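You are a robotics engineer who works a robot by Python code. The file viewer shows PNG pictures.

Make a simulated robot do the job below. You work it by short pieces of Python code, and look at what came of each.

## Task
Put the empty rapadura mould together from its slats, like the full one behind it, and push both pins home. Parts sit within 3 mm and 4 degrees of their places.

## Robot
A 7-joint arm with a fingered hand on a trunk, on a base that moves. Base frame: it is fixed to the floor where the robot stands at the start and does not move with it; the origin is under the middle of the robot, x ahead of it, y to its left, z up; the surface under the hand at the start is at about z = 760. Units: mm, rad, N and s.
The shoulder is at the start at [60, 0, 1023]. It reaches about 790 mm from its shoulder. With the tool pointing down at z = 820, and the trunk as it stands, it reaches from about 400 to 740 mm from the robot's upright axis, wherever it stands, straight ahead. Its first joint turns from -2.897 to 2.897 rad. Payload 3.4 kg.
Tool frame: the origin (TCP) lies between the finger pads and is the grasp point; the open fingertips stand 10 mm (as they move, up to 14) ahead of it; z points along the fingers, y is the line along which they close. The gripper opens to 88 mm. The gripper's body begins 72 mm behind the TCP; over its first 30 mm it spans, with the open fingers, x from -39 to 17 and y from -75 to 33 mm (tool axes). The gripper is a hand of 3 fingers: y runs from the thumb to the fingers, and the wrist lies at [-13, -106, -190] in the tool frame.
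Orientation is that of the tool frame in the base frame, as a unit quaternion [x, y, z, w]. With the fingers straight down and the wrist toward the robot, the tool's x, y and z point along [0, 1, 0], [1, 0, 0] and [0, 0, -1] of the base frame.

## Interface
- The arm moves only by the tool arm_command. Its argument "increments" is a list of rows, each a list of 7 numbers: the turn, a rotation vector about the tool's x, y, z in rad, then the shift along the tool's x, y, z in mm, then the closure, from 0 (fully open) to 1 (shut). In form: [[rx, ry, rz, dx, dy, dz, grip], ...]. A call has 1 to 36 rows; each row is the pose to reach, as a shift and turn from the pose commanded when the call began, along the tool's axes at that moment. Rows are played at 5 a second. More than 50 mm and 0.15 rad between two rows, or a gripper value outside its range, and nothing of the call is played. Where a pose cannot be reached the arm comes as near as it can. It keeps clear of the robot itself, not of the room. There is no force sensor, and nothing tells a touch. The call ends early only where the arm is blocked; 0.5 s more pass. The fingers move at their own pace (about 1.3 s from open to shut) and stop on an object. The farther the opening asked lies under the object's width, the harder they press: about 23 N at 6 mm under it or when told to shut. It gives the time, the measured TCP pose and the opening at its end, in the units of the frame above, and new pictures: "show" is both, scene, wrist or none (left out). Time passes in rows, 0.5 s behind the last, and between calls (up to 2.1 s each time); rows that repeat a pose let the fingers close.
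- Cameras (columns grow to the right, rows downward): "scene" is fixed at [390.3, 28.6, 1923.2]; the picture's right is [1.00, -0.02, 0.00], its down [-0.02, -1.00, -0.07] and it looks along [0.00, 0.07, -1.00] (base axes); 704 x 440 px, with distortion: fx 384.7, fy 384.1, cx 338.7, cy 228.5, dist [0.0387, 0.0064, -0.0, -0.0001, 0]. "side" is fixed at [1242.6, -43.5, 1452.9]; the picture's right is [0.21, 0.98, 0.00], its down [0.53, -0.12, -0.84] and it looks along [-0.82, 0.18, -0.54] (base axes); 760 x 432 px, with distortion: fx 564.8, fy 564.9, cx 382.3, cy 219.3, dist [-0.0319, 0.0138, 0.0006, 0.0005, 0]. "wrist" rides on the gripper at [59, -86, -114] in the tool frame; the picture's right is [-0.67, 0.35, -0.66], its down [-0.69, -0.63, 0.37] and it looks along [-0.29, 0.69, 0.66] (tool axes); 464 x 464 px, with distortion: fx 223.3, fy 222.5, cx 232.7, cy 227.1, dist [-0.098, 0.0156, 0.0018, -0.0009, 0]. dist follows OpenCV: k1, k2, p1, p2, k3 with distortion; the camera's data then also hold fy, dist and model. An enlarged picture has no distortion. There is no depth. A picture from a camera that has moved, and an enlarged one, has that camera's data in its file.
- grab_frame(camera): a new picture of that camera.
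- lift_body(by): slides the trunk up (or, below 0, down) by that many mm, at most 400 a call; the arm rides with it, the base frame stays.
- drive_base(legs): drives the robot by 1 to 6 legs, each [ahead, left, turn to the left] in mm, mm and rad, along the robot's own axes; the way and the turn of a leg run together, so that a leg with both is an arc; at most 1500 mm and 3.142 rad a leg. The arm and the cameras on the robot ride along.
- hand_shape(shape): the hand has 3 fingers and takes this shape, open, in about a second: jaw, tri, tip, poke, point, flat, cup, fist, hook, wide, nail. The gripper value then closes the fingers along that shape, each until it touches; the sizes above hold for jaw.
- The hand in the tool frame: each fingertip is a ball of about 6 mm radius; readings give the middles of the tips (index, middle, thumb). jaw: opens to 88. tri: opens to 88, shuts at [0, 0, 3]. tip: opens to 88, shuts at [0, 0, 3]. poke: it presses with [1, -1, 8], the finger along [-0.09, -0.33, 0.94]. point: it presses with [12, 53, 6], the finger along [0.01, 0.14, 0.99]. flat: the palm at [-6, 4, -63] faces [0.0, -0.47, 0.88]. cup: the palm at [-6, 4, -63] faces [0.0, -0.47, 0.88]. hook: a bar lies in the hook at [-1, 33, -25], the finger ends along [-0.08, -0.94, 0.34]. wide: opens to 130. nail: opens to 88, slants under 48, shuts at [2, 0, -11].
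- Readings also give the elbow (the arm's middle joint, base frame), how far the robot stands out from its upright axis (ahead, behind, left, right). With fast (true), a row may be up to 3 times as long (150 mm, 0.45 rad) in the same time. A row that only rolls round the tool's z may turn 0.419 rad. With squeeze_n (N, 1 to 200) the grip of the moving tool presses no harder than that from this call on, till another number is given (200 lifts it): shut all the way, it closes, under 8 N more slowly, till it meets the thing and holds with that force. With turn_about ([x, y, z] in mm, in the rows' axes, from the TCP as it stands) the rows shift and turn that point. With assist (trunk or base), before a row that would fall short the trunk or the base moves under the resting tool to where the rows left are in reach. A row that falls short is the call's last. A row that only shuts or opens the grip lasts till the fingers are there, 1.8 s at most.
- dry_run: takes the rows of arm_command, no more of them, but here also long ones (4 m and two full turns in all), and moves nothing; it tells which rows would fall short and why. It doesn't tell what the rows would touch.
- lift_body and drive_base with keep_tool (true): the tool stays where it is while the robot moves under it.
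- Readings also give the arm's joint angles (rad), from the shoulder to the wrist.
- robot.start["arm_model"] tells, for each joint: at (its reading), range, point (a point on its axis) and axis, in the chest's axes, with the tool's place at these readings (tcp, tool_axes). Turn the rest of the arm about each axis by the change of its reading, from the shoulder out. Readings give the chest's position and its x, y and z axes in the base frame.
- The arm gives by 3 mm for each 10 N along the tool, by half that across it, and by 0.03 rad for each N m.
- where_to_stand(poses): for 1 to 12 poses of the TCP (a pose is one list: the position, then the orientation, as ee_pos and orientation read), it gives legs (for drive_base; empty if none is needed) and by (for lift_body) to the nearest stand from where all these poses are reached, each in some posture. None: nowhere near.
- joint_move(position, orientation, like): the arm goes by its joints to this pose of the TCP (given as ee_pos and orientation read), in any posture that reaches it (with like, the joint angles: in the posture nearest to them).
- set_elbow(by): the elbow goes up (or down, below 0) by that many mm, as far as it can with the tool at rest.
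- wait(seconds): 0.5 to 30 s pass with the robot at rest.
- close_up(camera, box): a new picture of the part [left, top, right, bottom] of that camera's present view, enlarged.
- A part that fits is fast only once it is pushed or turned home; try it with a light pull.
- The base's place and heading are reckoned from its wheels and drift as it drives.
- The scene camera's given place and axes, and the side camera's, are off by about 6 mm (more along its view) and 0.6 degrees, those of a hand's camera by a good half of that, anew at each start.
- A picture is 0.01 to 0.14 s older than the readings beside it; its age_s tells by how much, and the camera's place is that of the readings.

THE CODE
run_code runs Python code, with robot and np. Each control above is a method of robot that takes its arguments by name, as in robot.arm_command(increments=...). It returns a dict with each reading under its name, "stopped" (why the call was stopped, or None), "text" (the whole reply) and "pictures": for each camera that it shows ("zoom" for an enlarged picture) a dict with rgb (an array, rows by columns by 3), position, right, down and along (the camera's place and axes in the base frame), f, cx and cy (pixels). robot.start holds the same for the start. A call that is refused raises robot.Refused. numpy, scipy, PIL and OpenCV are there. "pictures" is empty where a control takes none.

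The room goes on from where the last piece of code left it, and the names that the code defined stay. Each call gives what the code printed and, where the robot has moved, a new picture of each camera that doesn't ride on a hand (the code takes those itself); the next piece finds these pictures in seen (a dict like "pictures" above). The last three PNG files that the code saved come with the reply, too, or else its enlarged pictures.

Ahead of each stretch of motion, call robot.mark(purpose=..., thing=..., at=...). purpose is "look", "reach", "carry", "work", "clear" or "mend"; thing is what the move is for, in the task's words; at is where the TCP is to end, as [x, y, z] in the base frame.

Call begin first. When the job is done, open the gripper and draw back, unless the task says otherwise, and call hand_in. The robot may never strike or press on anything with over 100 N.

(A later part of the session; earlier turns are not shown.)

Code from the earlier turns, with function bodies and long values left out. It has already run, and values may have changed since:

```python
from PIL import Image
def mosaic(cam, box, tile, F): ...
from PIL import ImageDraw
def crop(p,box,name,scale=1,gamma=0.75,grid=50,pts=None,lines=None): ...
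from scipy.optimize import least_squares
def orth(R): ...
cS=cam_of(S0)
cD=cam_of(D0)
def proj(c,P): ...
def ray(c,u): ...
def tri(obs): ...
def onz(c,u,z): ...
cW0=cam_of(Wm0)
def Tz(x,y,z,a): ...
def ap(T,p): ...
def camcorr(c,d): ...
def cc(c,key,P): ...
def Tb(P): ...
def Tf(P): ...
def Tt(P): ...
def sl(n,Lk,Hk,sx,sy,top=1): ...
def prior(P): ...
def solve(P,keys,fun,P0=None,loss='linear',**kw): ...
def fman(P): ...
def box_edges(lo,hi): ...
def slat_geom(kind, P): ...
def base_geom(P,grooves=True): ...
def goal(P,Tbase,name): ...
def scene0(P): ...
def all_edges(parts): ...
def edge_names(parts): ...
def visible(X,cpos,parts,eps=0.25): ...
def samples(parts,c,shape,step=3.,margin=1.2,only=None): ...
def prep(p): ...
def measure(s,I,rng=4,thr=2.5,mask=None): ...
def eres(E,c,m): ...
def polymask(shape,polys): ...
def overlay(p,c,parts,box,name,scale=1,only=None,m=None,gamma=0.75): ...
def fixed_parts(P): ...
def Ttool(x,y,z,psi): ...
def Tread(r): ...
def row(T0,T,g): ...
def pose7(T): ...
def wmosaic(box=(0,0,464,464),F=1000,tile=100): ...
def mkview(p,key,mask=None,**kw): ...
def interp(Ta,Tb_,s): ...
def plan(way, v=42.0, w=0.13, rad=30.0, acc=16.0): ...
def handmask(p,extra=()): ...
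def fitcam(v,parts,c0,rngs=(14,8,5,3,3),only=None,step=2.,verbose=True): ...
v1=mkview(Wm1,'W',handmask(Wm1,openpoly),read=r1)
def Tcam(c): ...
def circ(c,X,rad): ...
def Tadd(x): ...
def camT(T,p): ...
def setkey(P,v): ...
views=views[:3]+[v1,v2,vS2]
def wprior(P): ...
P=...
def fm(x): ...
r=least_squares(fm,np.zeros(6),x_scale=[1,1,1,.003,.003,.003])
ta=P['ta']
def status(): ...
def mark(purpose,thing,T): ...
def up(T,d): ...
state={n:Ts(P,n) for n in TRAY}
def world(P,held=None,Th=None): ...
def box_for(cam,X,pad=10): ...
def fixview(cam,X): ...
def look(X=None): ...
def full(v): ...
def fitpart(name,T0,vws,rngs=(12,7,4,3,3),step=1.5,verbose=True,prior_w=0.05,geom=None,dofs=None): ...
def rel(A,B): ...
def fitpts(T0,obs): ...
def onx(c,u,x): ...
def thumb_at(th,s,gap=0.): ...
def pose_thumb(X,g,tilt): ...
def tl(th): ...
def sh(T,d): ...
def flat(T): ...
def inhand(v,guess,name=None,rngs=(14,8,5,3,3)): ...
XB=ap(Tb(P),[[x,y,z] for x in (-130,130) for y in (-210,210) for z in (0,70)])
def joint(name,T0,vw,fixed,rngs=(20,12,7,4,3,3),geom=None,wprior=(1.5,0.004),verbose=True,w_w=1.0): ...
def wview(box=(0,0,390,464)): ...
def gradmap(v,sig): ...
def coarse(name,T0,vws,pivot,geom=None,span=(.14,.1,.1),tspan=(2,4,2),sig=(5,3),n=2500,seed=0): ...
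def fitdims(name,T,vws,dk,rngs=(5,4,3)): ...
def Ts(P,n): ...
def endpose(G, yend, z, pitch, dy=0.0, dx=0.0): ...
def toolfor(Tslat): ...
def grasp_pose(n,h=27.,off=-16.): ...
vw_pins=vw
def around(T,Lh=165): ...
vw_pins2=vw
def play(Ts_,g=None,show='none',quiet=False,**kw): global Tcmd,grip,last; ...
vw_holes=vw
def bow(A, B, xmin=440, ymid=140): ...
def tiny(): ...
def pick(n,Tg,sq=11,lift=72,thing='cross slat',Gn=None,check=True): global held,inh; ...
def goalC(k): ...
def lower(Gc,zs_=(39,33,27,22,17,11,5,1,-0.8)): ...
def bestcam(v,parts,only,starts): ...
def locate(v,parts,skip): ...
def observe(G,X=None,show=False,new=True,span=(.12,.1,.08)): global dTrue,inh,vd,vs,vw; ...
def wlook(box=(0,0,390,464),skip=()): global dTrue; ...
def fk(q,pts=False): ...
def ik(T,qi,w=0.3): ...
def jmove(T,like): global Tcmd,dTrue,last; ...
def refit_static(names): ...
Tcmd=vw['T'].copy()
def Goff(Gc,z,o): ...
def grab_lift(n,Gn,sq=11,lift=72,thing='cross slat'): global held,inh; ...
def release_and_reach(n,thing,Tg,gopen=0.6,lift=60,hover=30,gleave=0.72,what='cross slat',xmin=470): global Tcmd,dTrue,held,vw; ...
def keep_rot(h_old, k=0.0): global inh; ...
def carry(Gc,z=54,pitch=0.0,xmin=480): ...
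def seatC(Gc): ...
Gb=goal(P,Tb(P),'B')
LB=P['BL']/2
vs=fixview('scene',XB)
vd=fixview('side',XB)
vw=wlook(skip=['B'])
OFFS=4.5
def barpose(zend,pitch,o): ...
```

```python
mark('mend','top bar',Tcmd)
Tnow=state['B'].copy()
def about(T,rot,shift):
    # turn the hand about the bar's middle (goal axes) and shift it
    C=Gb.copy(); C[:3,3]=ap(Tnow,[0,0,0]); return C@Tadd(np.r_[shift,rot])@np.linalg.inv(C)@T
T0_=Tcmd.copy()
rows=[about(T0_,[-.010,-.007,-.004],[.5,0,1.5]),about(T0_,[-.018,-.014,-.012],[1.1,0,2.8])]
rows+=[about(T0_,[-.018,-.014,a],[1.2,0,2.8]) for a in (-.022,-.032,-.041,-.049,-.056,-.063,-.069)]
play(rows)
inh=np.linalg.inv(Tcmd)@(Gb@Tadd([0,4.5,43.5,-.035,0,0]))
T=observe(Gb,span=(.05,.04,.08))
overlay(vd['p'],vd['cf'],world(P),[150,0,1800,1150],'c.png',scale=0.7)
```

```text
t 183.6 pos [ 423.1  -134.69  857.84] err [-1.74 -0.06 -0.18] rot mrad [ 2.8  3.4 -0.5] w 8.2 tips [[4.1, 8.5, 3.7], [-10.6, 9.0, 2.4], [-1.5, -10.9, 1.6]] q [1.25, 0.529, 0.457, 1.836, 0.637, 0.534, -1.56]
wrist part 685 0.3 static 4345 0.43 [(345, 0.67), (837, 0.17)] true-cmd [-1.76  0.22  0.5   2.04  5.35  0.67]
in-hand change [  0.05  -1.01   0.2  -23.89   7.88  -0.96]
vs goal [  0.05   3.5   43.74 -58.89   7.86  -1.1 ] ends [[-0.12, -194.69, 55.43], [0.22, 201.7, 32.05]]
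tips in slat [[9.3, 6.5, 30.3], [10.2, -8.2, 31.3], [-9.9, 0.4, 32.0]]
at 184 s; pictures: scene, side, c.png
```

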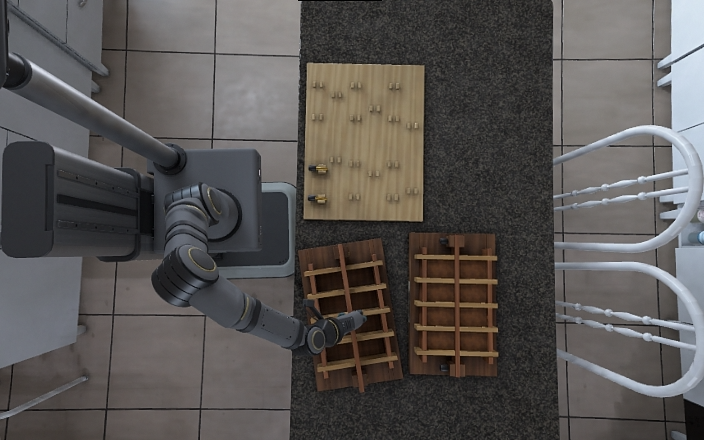

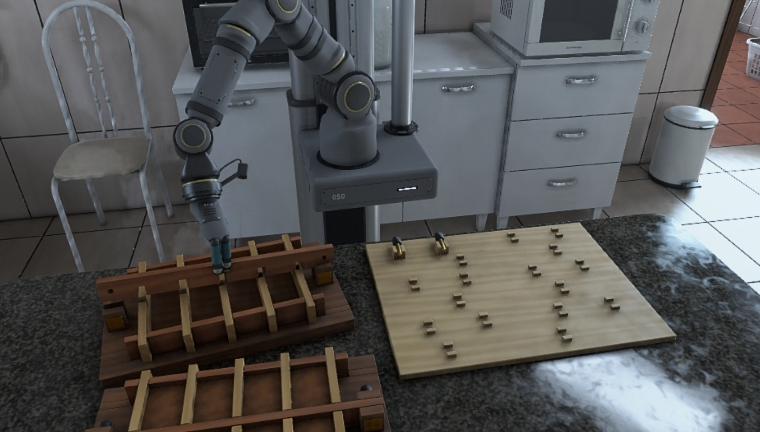

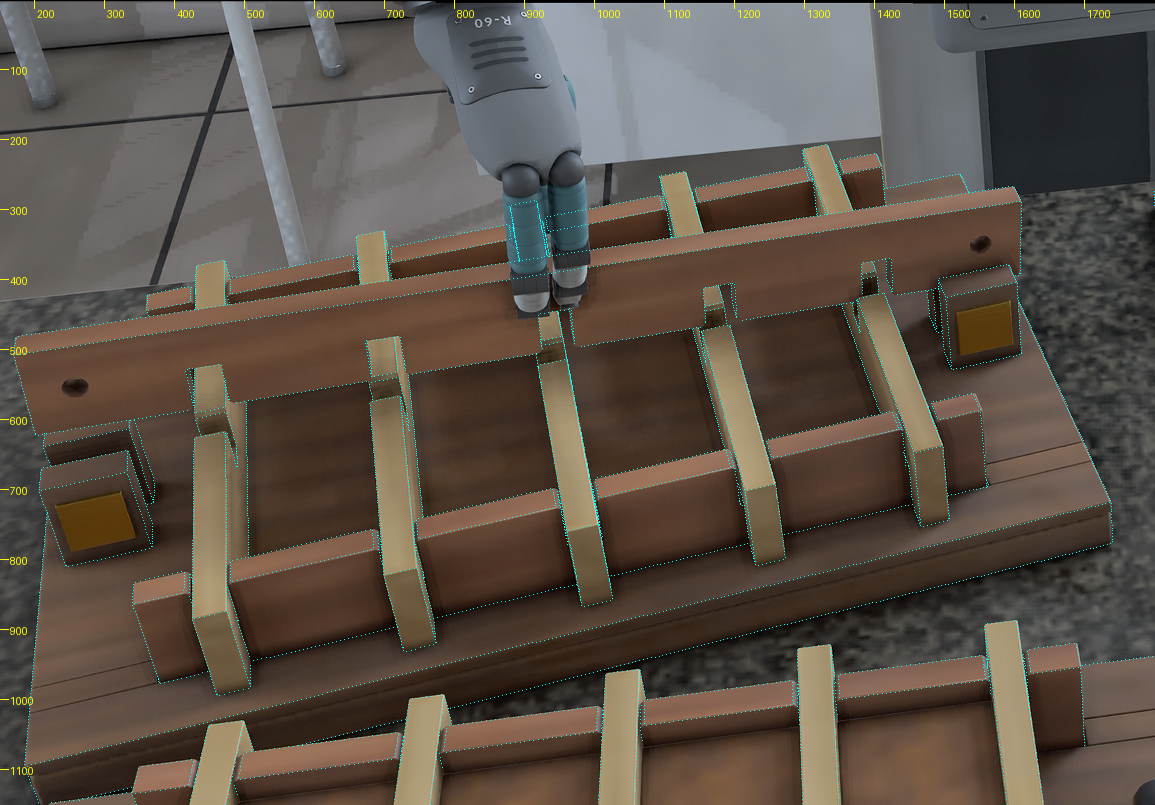

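```python
mark('carry','top bar',toolfor(up(Gb,17)))
h=inh.copy()
play([toolfor(barpose(z,p,3.8)@Tadd([0,0,0,0,0,0.005])) for z,p in ((29,-.057),(26,-.052),(24,-.045),(23.5,-.035),(23.5,-.024),(23.5,-.013),(23.5,-.003))])
T=observe(Gb,span=(.05,.04,.03))
overlay(vd['p'],vd['cf'],world(P),[150,0,1800,1150],'c.png',scale=0.7)
```

```text
t 185.6 pos [ 423.88 -136.58  838.73] err [-0.82 -0.31  0.08] rot mrad [ 6.   3.  -3.3] w 8.3 tips [[4.1, 8.5, 3.7], [-10.6, 9.0, 2.4], [-1.5, -10.9, 1.6]] q [1.264, 0.616, 0.459, 1.792, 0.646, 0.557, -1.587]
wrist part 631 0.29 static 4274 0.46 [(801, 0.42), (793, 0.21)] true-cmd [-1.77  0.87  0.98 -1.84  5.41  1.03]
in-hand change [ 0.62  0.15 -0.29  3.42 -4.15 -5.99]
vs goal [ 0.62  3.95 23.81  0.43 -4.14 -0.98] ends [[0.43, -194.59, 23.72], [0.82, 202.49, 23.89]]
tips in slat [[9.5, 6.6, 30.1], [10.4, -8.1, 31.1], [-9.8, 0.3, 31.8]]
at 186 s; pictures: scene, side, c.png
```

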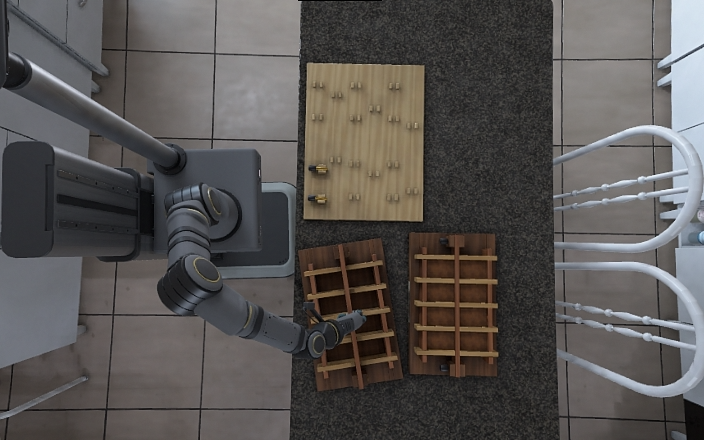

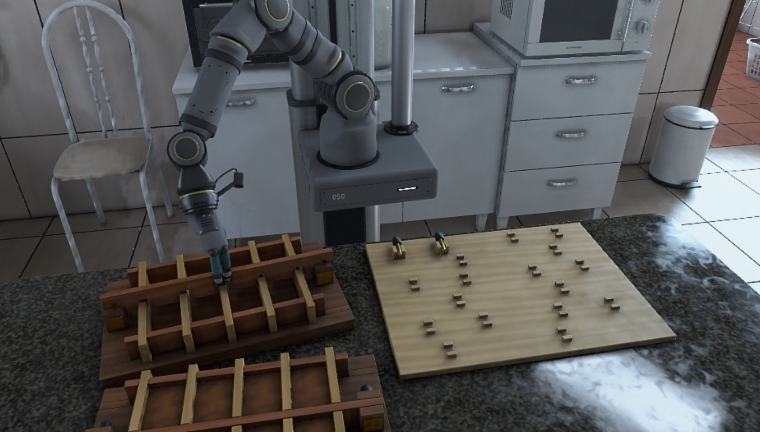

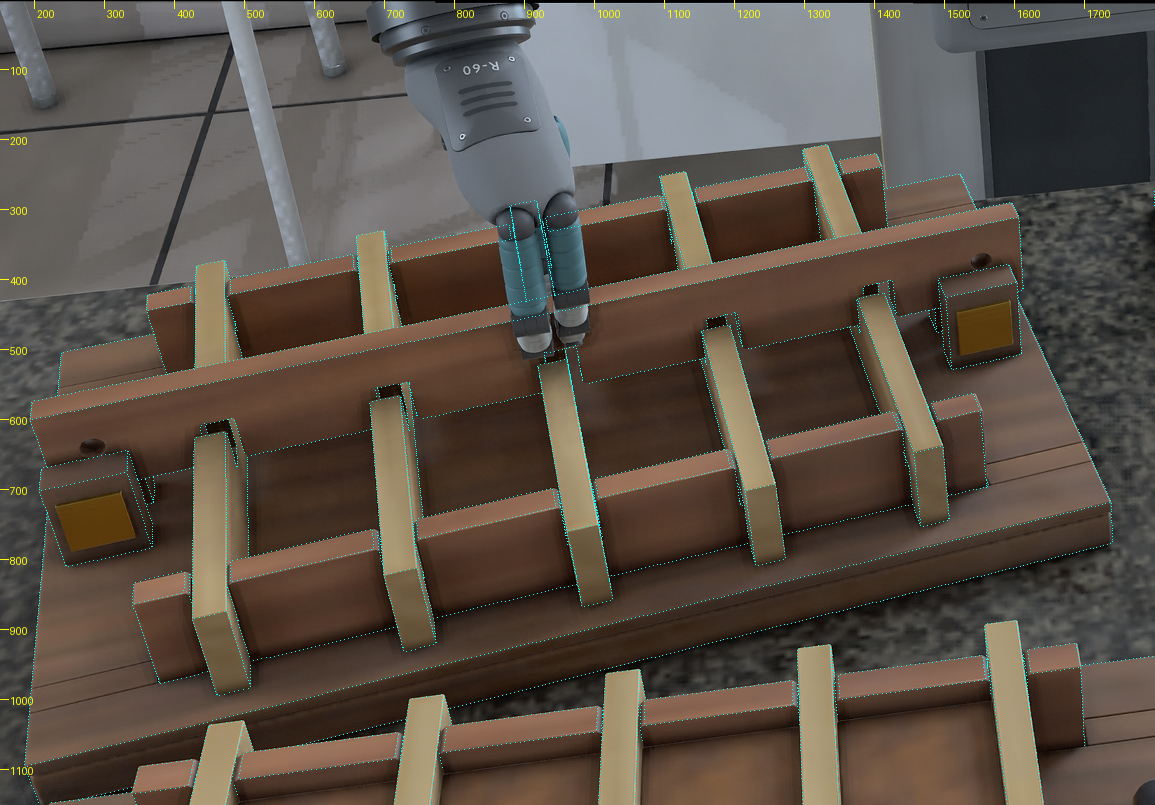

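```python
play([toolfor(Goff(Gb,z,o)) for z,o in ((23,2.4),(21.8,0.9),(20.3,0.2),(18.3,0.2),(16.3,0.2))])
T=observe(Gb,span=(.04,.04,.02))
overlay(vd['p'],vd['cf'],world(P),[150,0,1800,1150],'c.png',scale=0.7)
```

```text
t 186.9 pos [ 422.67 -139.97  831.23] err [-2.02  0.07  0.09] rot mrad [ 5.   5.8 -1.4] w 8.3 tips [[4.1, 8.5, 3.7], [-10.6, 9.0, 2.4], [-1.5, -10.9, 1.6]] q [1.255, 0.639, 0.447, 1.773, 0.634, 0.557, -1.585]
wrist part 523 0.19 static 4290 0.51 [(779, 0.56), (767, 0.22)] true-cmd [-1.83  0.56  0.16  1.76  7.3   2.38]
in-hand change [-0.31  0.2   0.97 18.11 -1.25 -0.3 ]
vs goal [-0.31  0.4  17.27 18.11 -1.25 -0.3 ] ends [[-0.36, -198.1, 13.68], [-0.25, 198.91, 20.87]]
tips in slat [[9.5, 6.8, 29.8], [10.4, -7.9, 31.0], [-9.7, 0.6, 31.7]]
at 187 s; pictures: scene, side, c.png
```

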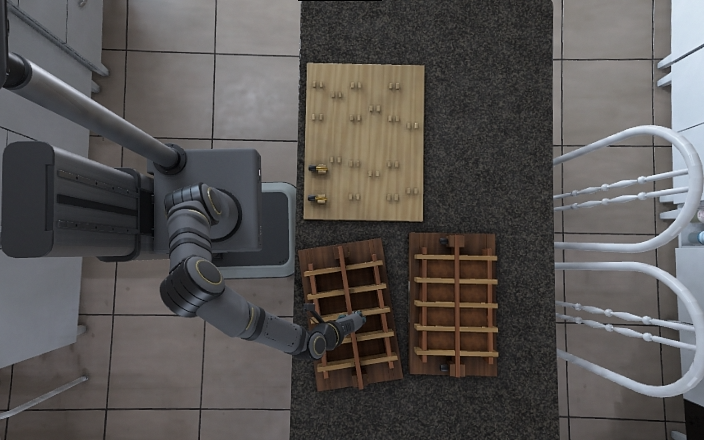

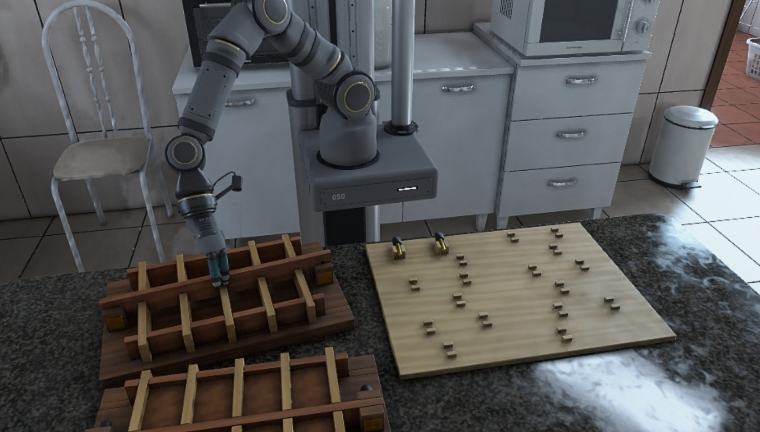

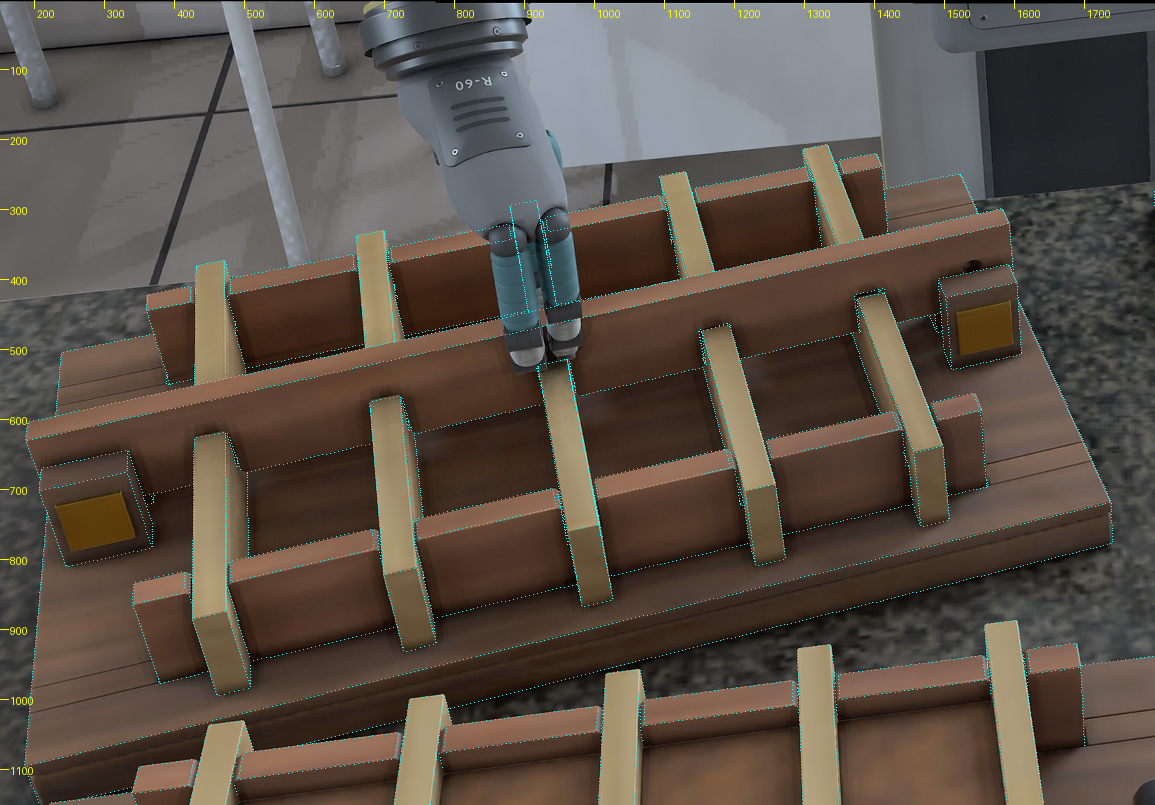

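```python
T0_=Tcmd.copy(); Tnow=state['B'].copy()
play([about(T0_,[-.003,0,0],[0,-.4,-.2]),about(T0_,[-.006,0,0],[0,-.8,-.4])])
T=observe(Gb,span=(.04,.04,.02))
crop(vw['p'],[0,400,800,1200],'a.png',scale=1.2)
```

```text
t 187.5 pos [ 423.47 -140.78  831.23] err [-1.3  -0.14  0.51] rot mrad [ 4.   4.6 -4.3] w 8.3 tips [[4.1, 8.5, 3.7], [-10.6, 9.0, 2.4], [-1.5, -10.9, 1.6]] q [1.255, 0.639, 0.449, 1.777, 0.634, 0.546, -1.588]
wrist part 513 0.23 static 4301 0.51 [(370, 0.77), (761, 0.18)] true-cmd [-1.61  0.43  0.37  2.62  6.03  2.18]
in-hand change [-0.14  0.27 -0.64  1.2   6.82  2.67]
vs goal [-0.45 -0.12 16.24 13.31  5.55  2.42] ends [[0.02, -198.64, 13.6], [-0.92, 198.4, 18.88]]
tips in slat [[9.3, 6.8, 30.3], [10.2, -7.9, 31.6], [-10.0, 0.6, 32.1]]
at 188 s; pictures: scene, side, a.png
```

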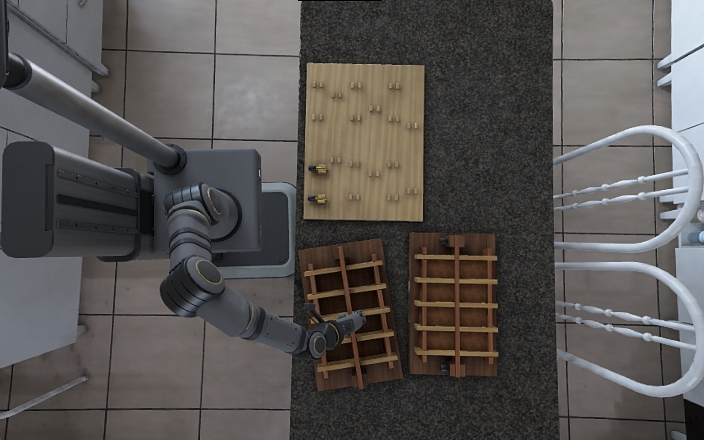

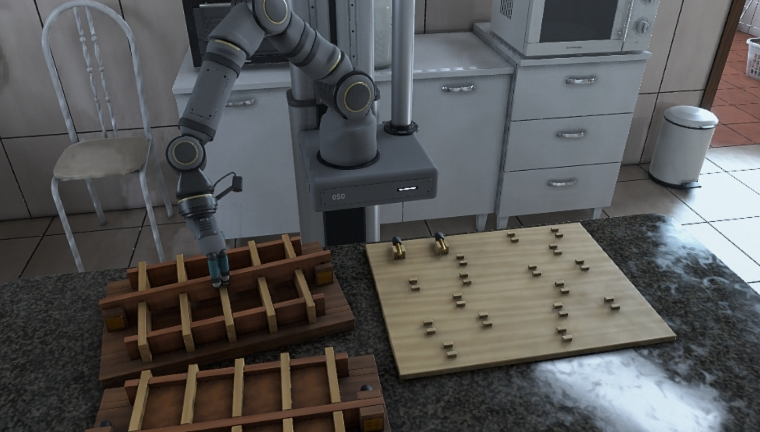

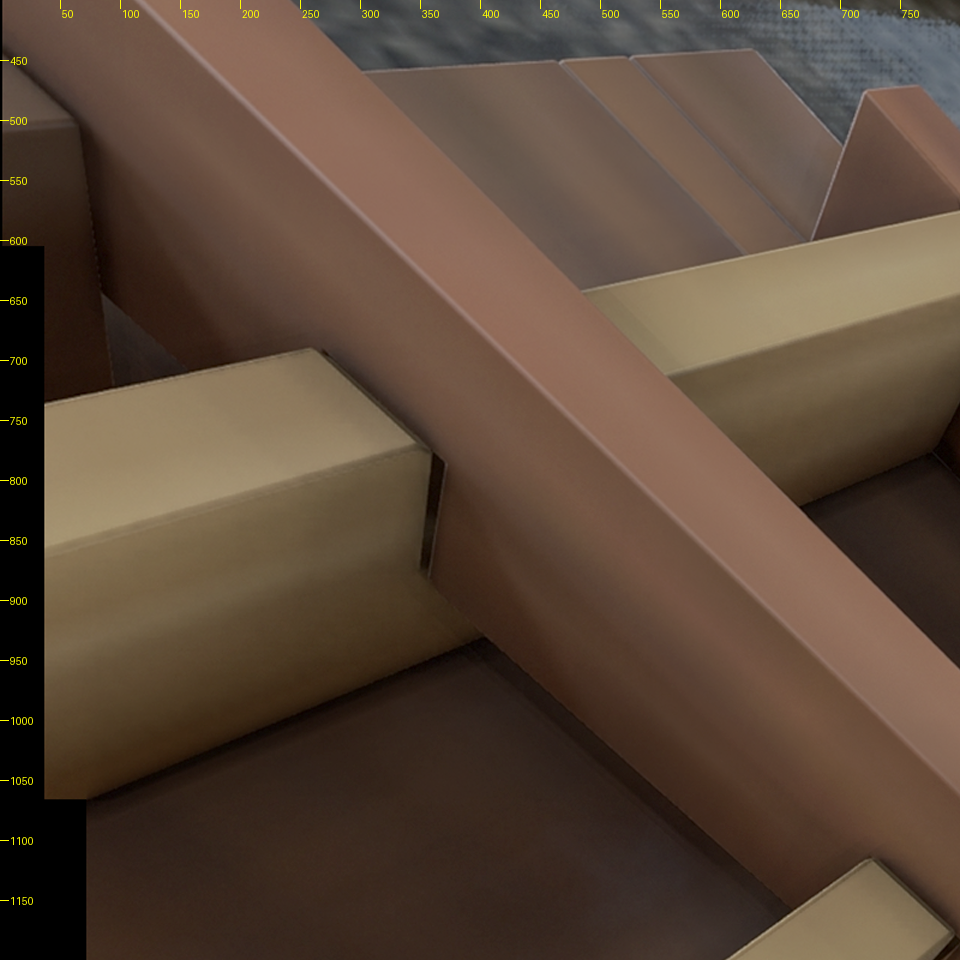

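```python
mark('clear','top bar',up(Tcmd,10))
play([up(Tcmd,0.5),up(Tcmd,10)],g=[0.78,0.78]); held=None
vw=wlook(skip=['B']); vs=fixview('scene',XB); vd=fixview('side',XB)
T_=coarse('B',up(Gb,6),[vw,vs,vd],np.zeros(3),span=(.05,.02,.01),tspan=(1,1.5,10))
state['B']=fitpart('B',T_,[vw,vs,vd],rngs=(7,4,3)); print(rel(Gb,state['B']))
overlay(vw['p'],vw['cf'],world(P),[0,0,2100,2400],'a.png',scale=0.4)
overlay(vd['p'],vd['cf'],world(P),[150,0,1800,1150],'c.png',scale=0.7)
```

```text
t 189.5 pos [ 422.48 -140.28  841.23] err [-2.29  0.35  0.51] rot mrad [ 1.2  4.4 -4.3] w 20.1 tips [[5.3, 15.4, 2.0], [-8.9, 16.4, 2.3], [-0.7, -16.9, 1.9]] q [1.253, 0.613, 0.445, 1.778, 0.63, 0.565, -1.571]
true-cmd [-1.75  0.18  0.74  2.85  4.8   2.55]
B fit [(529, np.float64(0.2)), (686, np.float64(0.35)), (690, np.float64(0.18))]
[ 0.32  0.2  -0.08 -0.11 -5.64 -1.16]
at 189 s; pictures: scene, side, a.png, c.png
```

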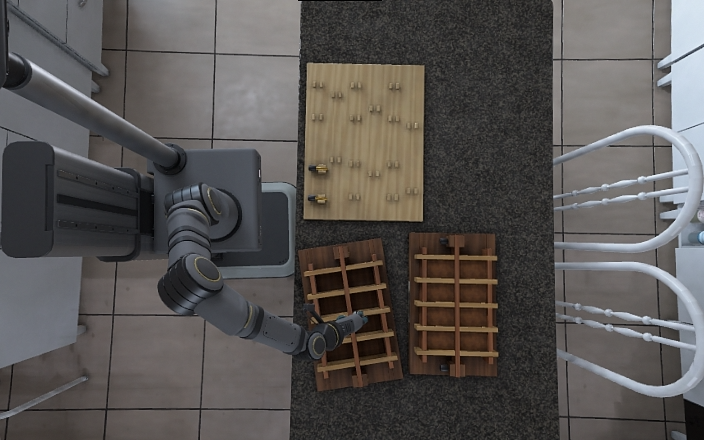

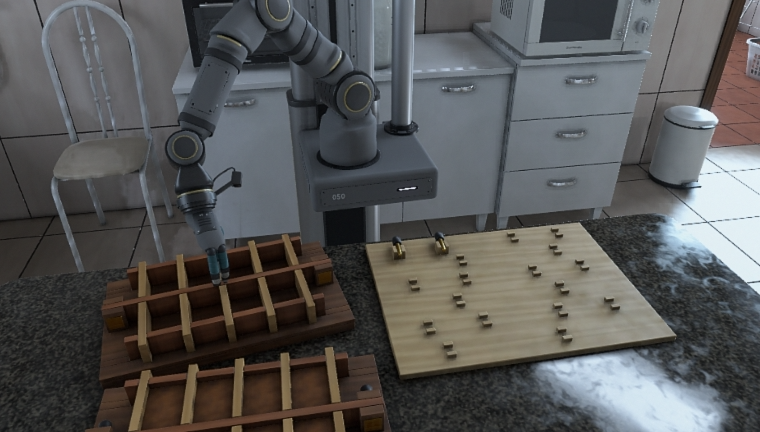

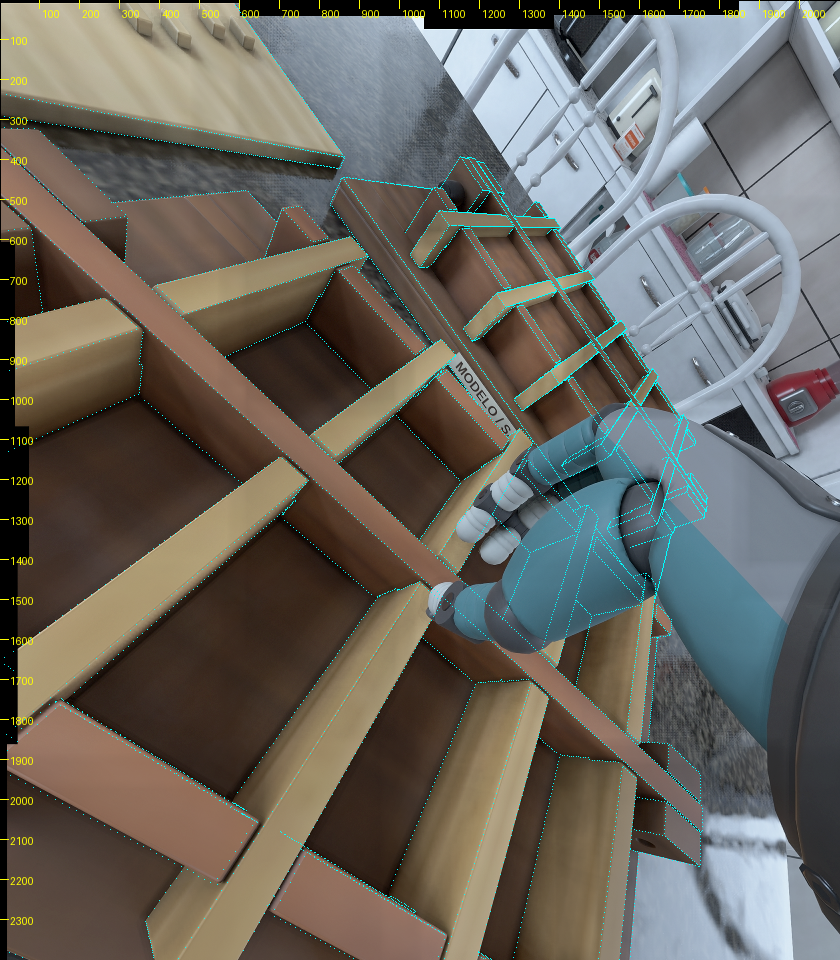

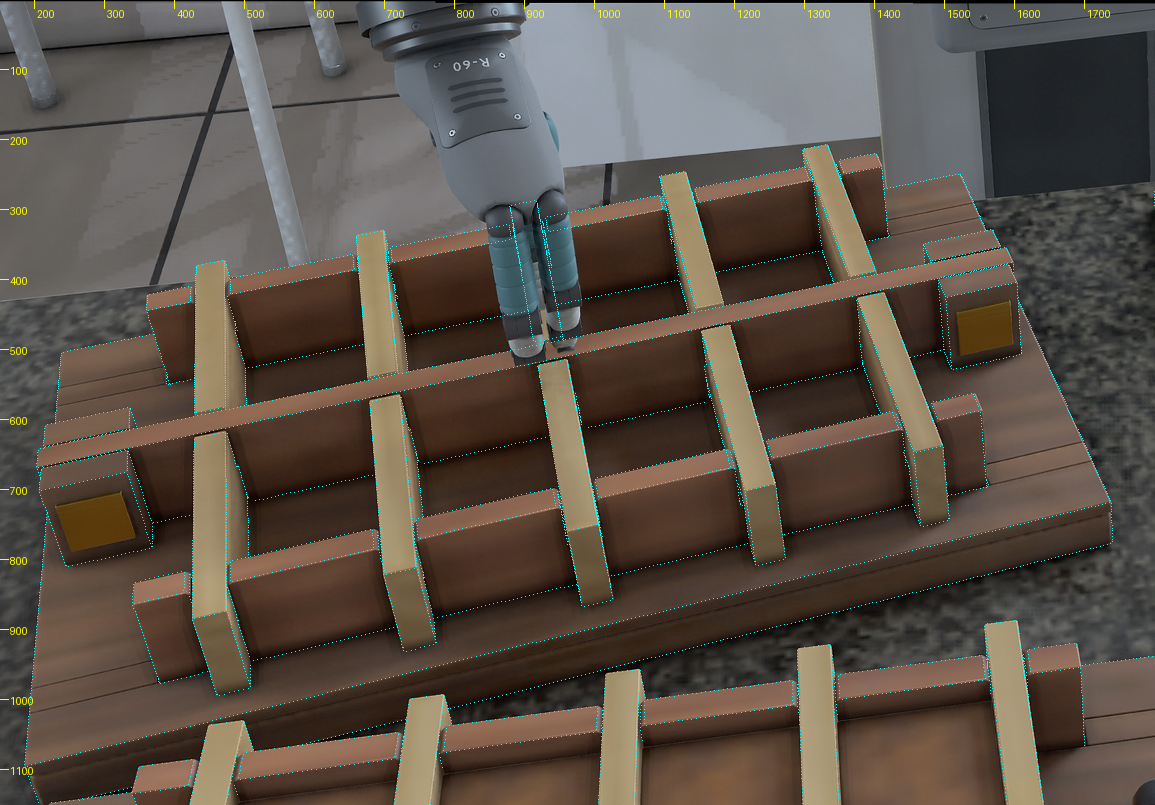

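```python
crop(vw_pins2['p'],[220,1300,1100,2050],'a.png',scale=1.3)
crop(vw_pins['p'],[1150,1850,1750,2460],'b.png',scale=1.6)
crop(vw_holes['p'],[220,100,720,580],'c.png',scale=2,gamma=.6)
```

```text
at 189 s; pictures: a.png, b.png, c.png
```

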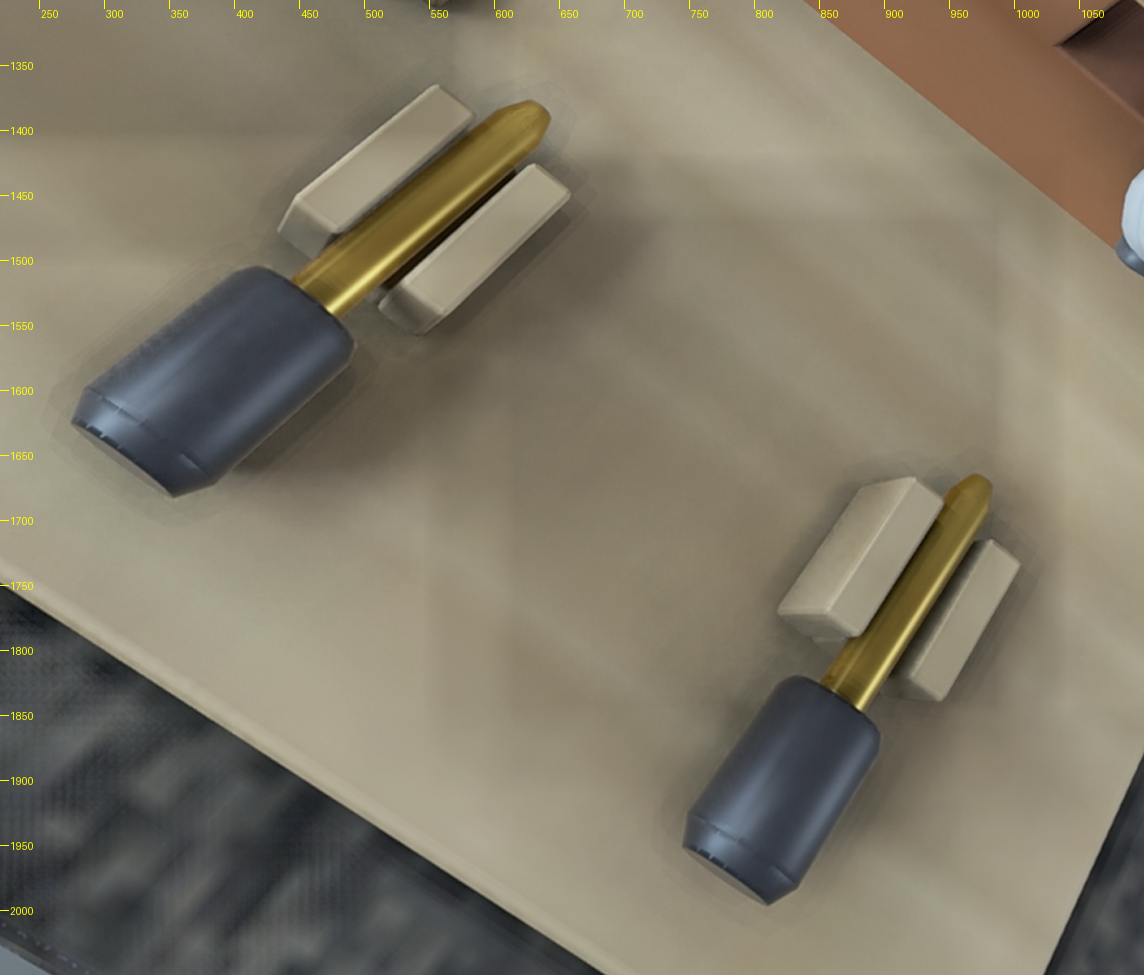

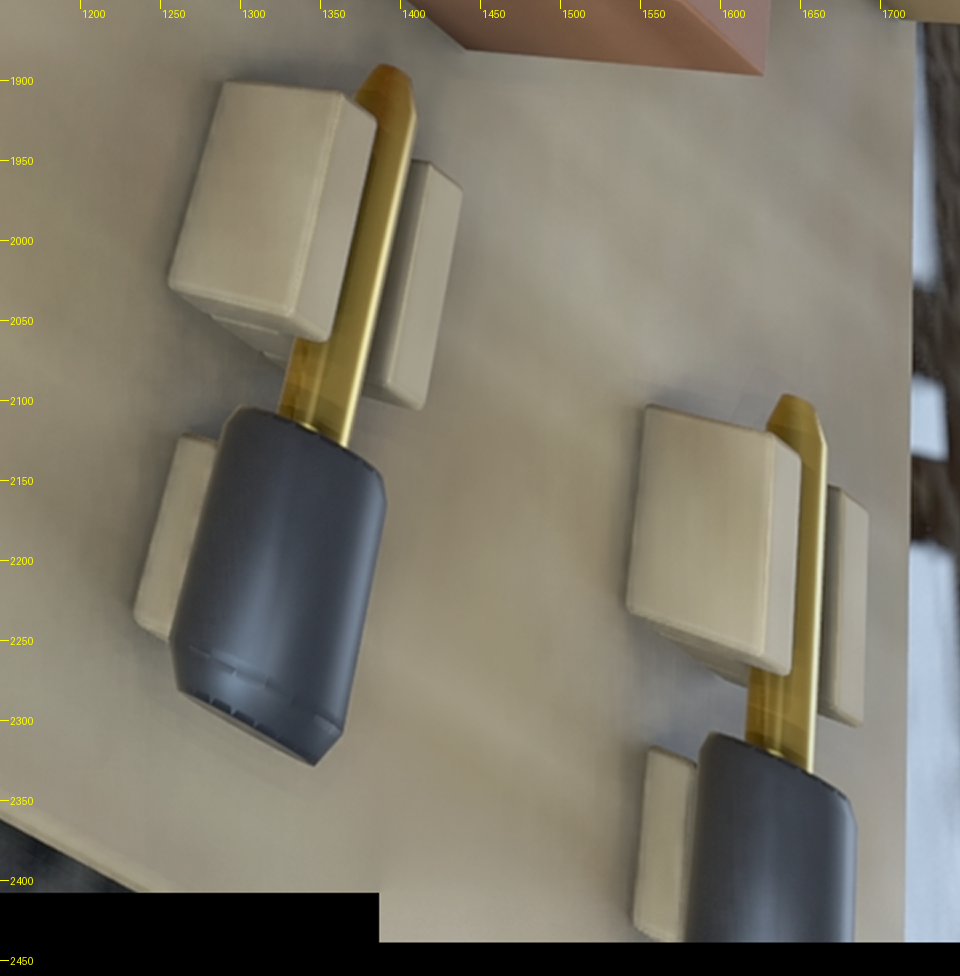

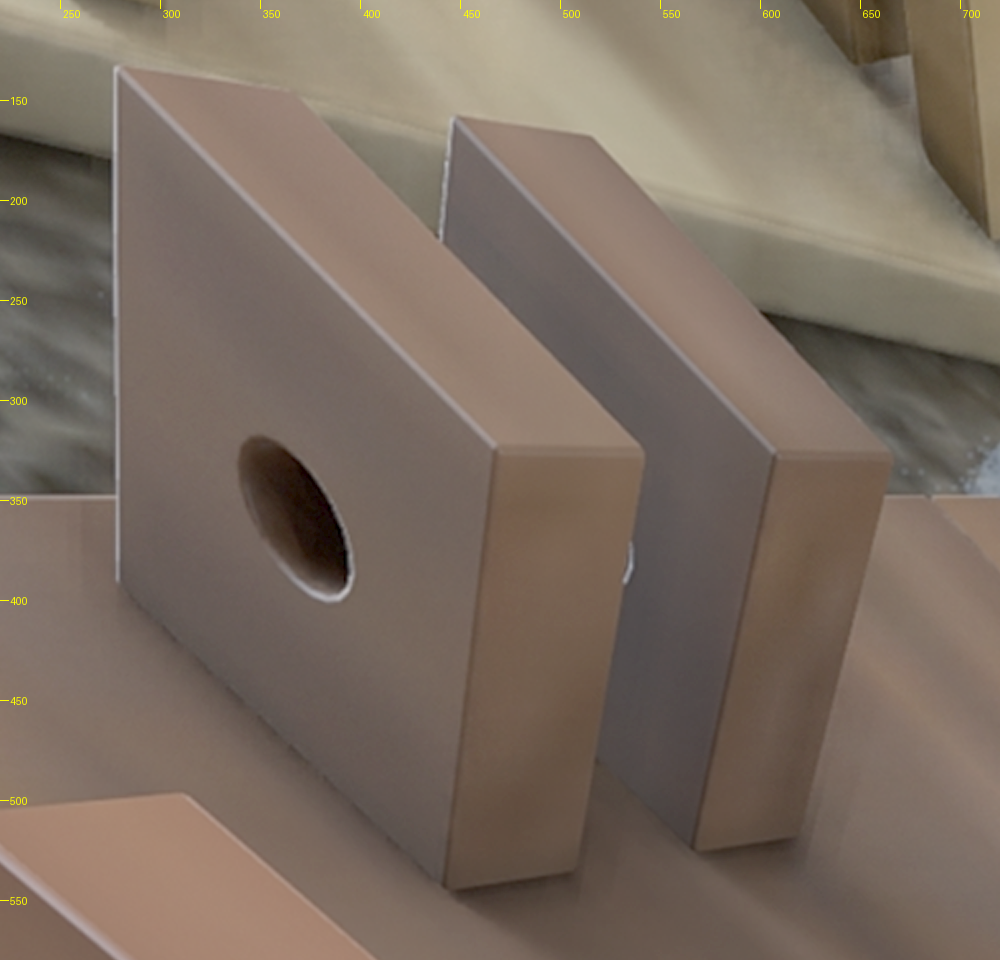

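```python
from scipy.spatial import ConvexHull
from matplotlib.path import Path as MPath
```

```text
Traceback (most recent call last):
  File "code80", line 3, in <module>
    from matplotlib.path import Path as MPath
ModuleNotFoundError: No module named 'matplotlib'
at 189 s; pictures: none, as the robot has not moved
```

```python
from scipy.spatial import ConvexHull
PN=dict(rh=9.,lh=23.,c1=2.,c1l=3.,c2=1.,rs=4.,ls=36.,tl=4.,rt=2.2)
ang=np.linspace(0,2*np.pi,72,endpoint=False)
def rings(pr): return np.concatenate([np.c_[np.full(len(ang),x),r*np.cos(ang),r*np.sin(ang)] for x,r in pr])
def pin_pieces(Q):
    return [rings([(-Q['lh'],Q['rh']-Q['c1']),(-Q['lh']+Q['c1l'],Q['rh']),(-Q['c2'],Q['rh']),(0,Q['rh']-Q['c2'])]),rings([(0,Q['rs']),(Q['ls']-Q['tl'],Q['rs']),(Q['ls'],Q['rt'])])]
def pin_samples(T,Q,v,parts,step=3.):
    c=v['cf']; pcs=[ap(T,p) for p in pin_pieces(Q)]; us=[proj(c,p) for p in pcs]; hs=[ConvexHull(u) for u in us]
    out=dict(ids=[],u=[],n=[],tg=[],X=[])
    for k in (0,1):
        vi=hs[k].vertices; U=us[k][vi]; Xs=pcs[k][vi]; U2=np.roll(U,-1,0); X2=np.roll(Xs,-1,0); ln=np.linalg.norm(U2-U,axis=1); cs=np.r_[0,np.cumsum(ln)]
        for s in np.arange(0,cs[-1],step):
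            j=np.searchsorted(cs,s,'right')-1; t=(s-cs[j])/ln[j]; u=U[j]+(U2[j]-U[j])*t; tg=(U2[j]-U[j])/ln[j]
            eq=hs[1-k].equations
            if (eq[:,:2]@u+eq[:,2]).max()<3: continue
            out['ids'].append(k); out['u'].append(u); out['tg'].append(tg); out['n'].append([tg[1],-tg[0]]); out['X'].append(Xs[j]+(X2[j]-Xs[j])*t)
    out={k:np.array(x) for k,x in out.items()}; sh_=v['p']['rgb'].shape; u=out['u']
    ok=visible(out['X'],c['pos'],parts)&(u[:,0]>8)&(u[:,1]>8)&(u[:,0]<sh_[1]-8)&(u[:,1]<sh_[0]-8)
    return {k:x[ok] for k,x in out.items()}
def pin_res(T,Q,v,m):
    us=[proj(v['cf'],ap(T,p)) for p in pin_pieces(Q)]; r=np.zeros(len(m['u']))
    for k in (0,1):
        i=m['ids']==k
        if i.any(): r[i]=(m['n'][i]@us[k].T).max(1)-(m['n'][i]*m['m'][i]).sum(1)
    return r
def fitpin(T,vws,parts,dk=(),rngs=(12,7,4,3),Q=None,verbose=True,pw=0.05):
    Q=dict(Q or PN); sc=np.array([1,1,1,.02,.02])
    for rng in rngs:
        ms=[]
        for v in vws:
            s=pin_samples(T,Q,v,parts)
            if len(s['u'])>3:
                ids=s['ids']; s['ids']=np.zeros(len(ids),int); s['piece']=ids
                m=measure(s,v['I'],rng=min(rng,max(3,rng*v['cf']['f']/np.linalg.norm(T[:3,3]-v['cf']['pos'])/4)),mask=v['mask'],thr=2.); m['ids']=m['piece']
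                if len(m['u']): ms.append((v,m))
        def mk(x):
            y=x[:5]*sc; R=dict(Q); R.update({k:Q[k]+d for k,d in zip(dk,x[5:])}); return T@Tadd([y[0],y[1],y[2],0,y[3],y[4]]),R
        f=lambda x:np.concatenate([pin_res(*mk(x),v,m)/max(1,rng/4) for v,m in ms]+[x*pw])
        r=least_squares(f,np.zeros(5+len(dk)),loss='cauchy'); T,Q=mk(r.x)
    if verbose: print([(len(m['u']),float(np.median(np.abs(pin_res(T,Q,v,m))).round(2))) for v,m in ms])
    return T,Q
def pin_overlay(v,Ts_,parts,name,pad=60,scale=2,extra=None,gamma=.7):
    us=np.concatenate([proj(v['cf'],ap(T,np.concatenate(pin_pieces(PN)))) for T in Ts_]); lo=us.min(0)-pad; hi=us.max(0)+pad
    box=[int(lo[0]),int(lo[1]),int(hi[0]),int(hi[1])]
    overlay(v['p'],v['cf'],parts,box,name,scale=scale,gamma=gamma)
    I=Image.open(name); d=ImageDraw.Draw(I)
    for T in Ts_:
        for u in pin_samples(T,PN,v,parts,step=3)['u']: d.point((round((u[0]-box[0])*scale+(scale-1)/2),round((u[1]-box[1])*scale+(scale-1)/2)),fill=(255,0,0))
    I.save(name)
vS0=dict(views[0],cf=cc(cS,'S',P)); vD0=dict(views[1],cf=cc(cD,'D',P))
pins={}
for n,(a,b) in dict(P1=((255,919),(1946,366)),P2=((259,740),(2211,333))).items():
    X,_=tri([(vS0['cf'],np.array(a)),(vD0['cf'],np.array(b))]); print(X)
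    pins[n]=Tz(X[0],X[1],X[2],ta)@Tadd([-36,0,0,0,0,0])
def cradles():
    return [('cr',pins[n],(np.zeros((0,2,3)),[([7.5,s*8-3,-18],[29,s*8+3,3]) for s in (-1,1)])) for n in pins]
for n in ('P2','P1','P2'):
    pins[n],PN=fitpin(pins[n],[vw_pins2,vw_pins,vS0,vD0],cradles(),dk=list(PN)); print(n,pins[n][:3,3],rel(Tz(*pins[n][:3,3],ta),pins[n])[3:],{k:round(float(v),2) for k,v in PN.items()})
pin_overlay(vw_pins2,list(pins.values()),cradles(),'a.png',scale=1.3)
# holes
def onplane(c,u,T,x):
    Ti=np.linalg.inv(T); o=ap(Ti,c['pos']); d=Ti[:3,:3]@ray(c,u); return o+d*(x-o[0])/d[0]
rim=np.array([(262,434),(238,468),(250,525),(292,580),(332,601),(353,572),(342,510),(300,455)])/2+[220,100]
Y=np.array([onplane(vw_holes['cf'],u,Tb(P),-P['pg']-P['pt']) for u in rim])[:,1:]
r=least_squares(lambda x:np.linalg.norm(Y-x[:2],axis=1)-x[2],[180,20,4]); print('hole +y',r.x,r.fun)
crop(vw_holes['p'],[1590,1540,1760,1690],'b.png',scale=5,gamma=.6,grid=20)
for q in (1,-1):
    T_,_=fitpin(Tf(P)@Tadd([-21,q*P['py'],20,0,0,0]),[vS0,dict(views[2],cf=cc(cW0,'W',P)),v1],fixed_parts(P)[0]); print('sample pin',rel(Tf(P),T_))
```

```text
[366.94 195.83 783.88]
[370.9  285.76 785.86]
[(268, 0.35), (247, 0.3), (82, 1.38), (47, 1.13)]
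P2 [333.92 288.52 784.43] [  0.03  16.42 -23.6 ] {'rh': 8.87, 'lh': 21.55, 'c1': 5.96, 'c1l': 2.53, 'c2': 1.41, 'rs': 3.84, 'ls': 36.33, 'tl': 5.04, 'rt': 1.86}
[(223, 1.09), (155, 0.28), (81, 0.69), (75, 1.14)]
P1 [330.72 197.73 783.5 ] [ -0.24 -29.59   3.35] {'rh': 8.21, 'lh': 21.72, 'c1': 0.36, 'c1l': -0.01, 'c2': 1.5, 'rs': 3.48, 'ls': 35.49, 'tl': 18.92, 'rt': 2.46}
[(311, 0.76), (276, 0.35), (87, 2.13), (49, 1.53)]
P2 [333.96 288.64 784.44] [  0.08  11.59 -11.26] {'rh': 8.9, 'lh': 21.45, 'c1': 1.76, 'c1l': 2.3, 'c2': 1.49, 'rs': 4.1, 'ls': 35.92, 'tl': 11.07, 'rt': 2.55}
Traceback (most recent call last):
  File "code81", line 60, in <module>
    pin_overlay(vw_pins2,list(pins.values()),cradles(),'a.png',scale=1.3)
    ~~~~~~~~~~~^^^^^^^^^^^^^^^^^^^^^^^^^^^^^^^^^^^^^^^^^^^^^^^^^^^^^^^^^^
  File "code81", line 46, in pin_overlay
    overlay(v['p'],v['cf'],parts,box,name,scale=scale,gamma=gamma)
    ~~~~~~~^^^^^^^^^^^^^^^^^^^^^^^^^^^^^^^^^^^^^^^^^^^^^^^^^^^^^^^
  File "code10", line 117, in overlay
    s=samples(parts,c,p['rgb'].shape,step=1.5,margin=0.1,only=only)
  File "code10", line 78, in samples
    X=E[ids,0]+(E[ids,1]-E[ids,0])*ts[:,None]
      ~^^^^^^^
IndexError: arrays used as indices must be of integer (or boolean) type
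at 189 s; pictures: none, as the robot has not moved
```

```python
PN=dict(rh=8.6,lh=22.,c1=1.8,c1l=2.8,c2=1.3,rs=3.7,ls=36.,tl=4.5,rt=2.0)
pins=dict(P1=Tz(330.4,198.2,784.8,ta),P2=Tz(334.0,288.4,784.8,ta))
tray_=[p for p in fixed_parts(P)[0] if p[0]=='tray']
for n in pins:
    pins[n],_=fitpin(pins[n],[vw_pins2,vw_pins,vS0,vD0],cradles(),rngs=(14,9,5,4)); print(n,pins[n][:3,3],rel(Tz(*pins[n][:3,3],ta),pins[n])[3:])
for n in ('P2','P1','P2'):
    pins[n],PN=fitpin(pins[n],[vw_pins2,vw_pins,vS0,vD0],cradles(),dk=list(PN),rngs=(4,3),pw=1.5); print(n,pins[n][:3,3],rel(Tz(*pins[n][:3,3],ta),pins[n])[3:],{k:round(float(v),2) for k,v in PN.items()})
pin_overlay(vw_pins2,list(pins.values()),cradles()+tray_,'a.png',scale=1.3)
pin_overlay(vS0,list(pins.values()),cradles()+tray_,'c.png',scale=3,pad=25)
def onplane(c,u,T,x):
    Ti=np.linalg.inv(T); o=ap(Ti,c['pos']); d=Ti[:3,:3]@ray(c,u); return o+d*(x-o[0])/d[0]
rim=np.array([(262,434),(238,468),(250,525),(292,580),(332,601),(353,572),(342,510),(300,455)])/2+[220,100]
Y=np.array([onplane(vw_holes['cf'],u,Tb(P),-P['pg']-P['pt']) for u in rim])[:,1:]
r=least_squares(lambda x:np.linalg.norm(Y-x[:2],axis=1)-x[2],[180,20,4]); print('hole +y',r.x,r.fun)
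crop(vw_holes['p'],[1590,1540,1760,1690],'b.png',scale=5,gamma=.6,grid=20)
for q in (1,-1):
    T_,_=fitpin(Tf(P)@Tadd([-21,q*P['py'],20,0,0,0]),[vS0,dict(views[2],cf=cc(cW0,'W',P)),v1],fixed_parts(P)[0],rngs=(6,4,3),pw=.5); print('sample pin',rel(Tf(P),T_))
```

```text
[(245, 0.94), (165, 0.8), (87, 2.05), (66, 1.65)]
P1 [330.36 198.4  784.27] [  0.22   9.57 -22.26]
[(278, 0.84), (278, 1.08), (90, 1.33), (58, 1.65)]
P2 [334.07 288.5  784.41] [ -0.02  10.36 -23.53]
[(284, 0.36), (266, 0.21), (87, 1.44), (52, 1.2)]
P2 [333.94 288.52 784.47] [  0.01  12.43 -22.68] {'rh': 8.89, 'lh': 21.88, 'c1': 2.14, 'c1l': 2.78, 'c2': 1.45, 'rs': 3.85, 'ls': 36.21, 'tl': 4.77, 'rt': 2.06}
[(233, 0.5), (186, 0.49), (80, 1.88), (50, 1.4)]
P1 [330.21 198.46 784.41] [  0.21  12.54 -26.56] {'rh': 8.71, 'lh': 21.21, 'c1': 1.54, 'c1l': 2.1, 'c2': 1.17, 'rs': 3.8, 'ls': 36.29, 'tl': 4.51, 'rt': 1.89}
[(284, 0.35), (273, 0.23), (86, 1.49), (51, 1.22)]
P2 [333.93 288.53 784.47] [  0.01  12.94 -22.93] {'rh': 8.88, 'lh': 21.35, 'c1': 1.68, 'c1l': 2.28, 'c2': 1.43, 'rs': 3.85, 'ls': 36.25, 'tl': 4.42, 'rt': 1.99}
hole +y [180.59  20.57   5.31] [-0.15 -0.16  0.33 -0.05 -0.11 -0.18  0.36 -0.05]
[(34, 0.27), (61, 0.37), (39, 0.41)]
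sample pin [-21.49 180.51  19.63  -0.03  41.91  -9.19]
[(33, 0.25), (45, 0.31)]
sample pin [ -21.54 -180.9    20.01   -0.     18.52   -8.32]
at 189 s; pictures: a.png, c.png, b.png
```

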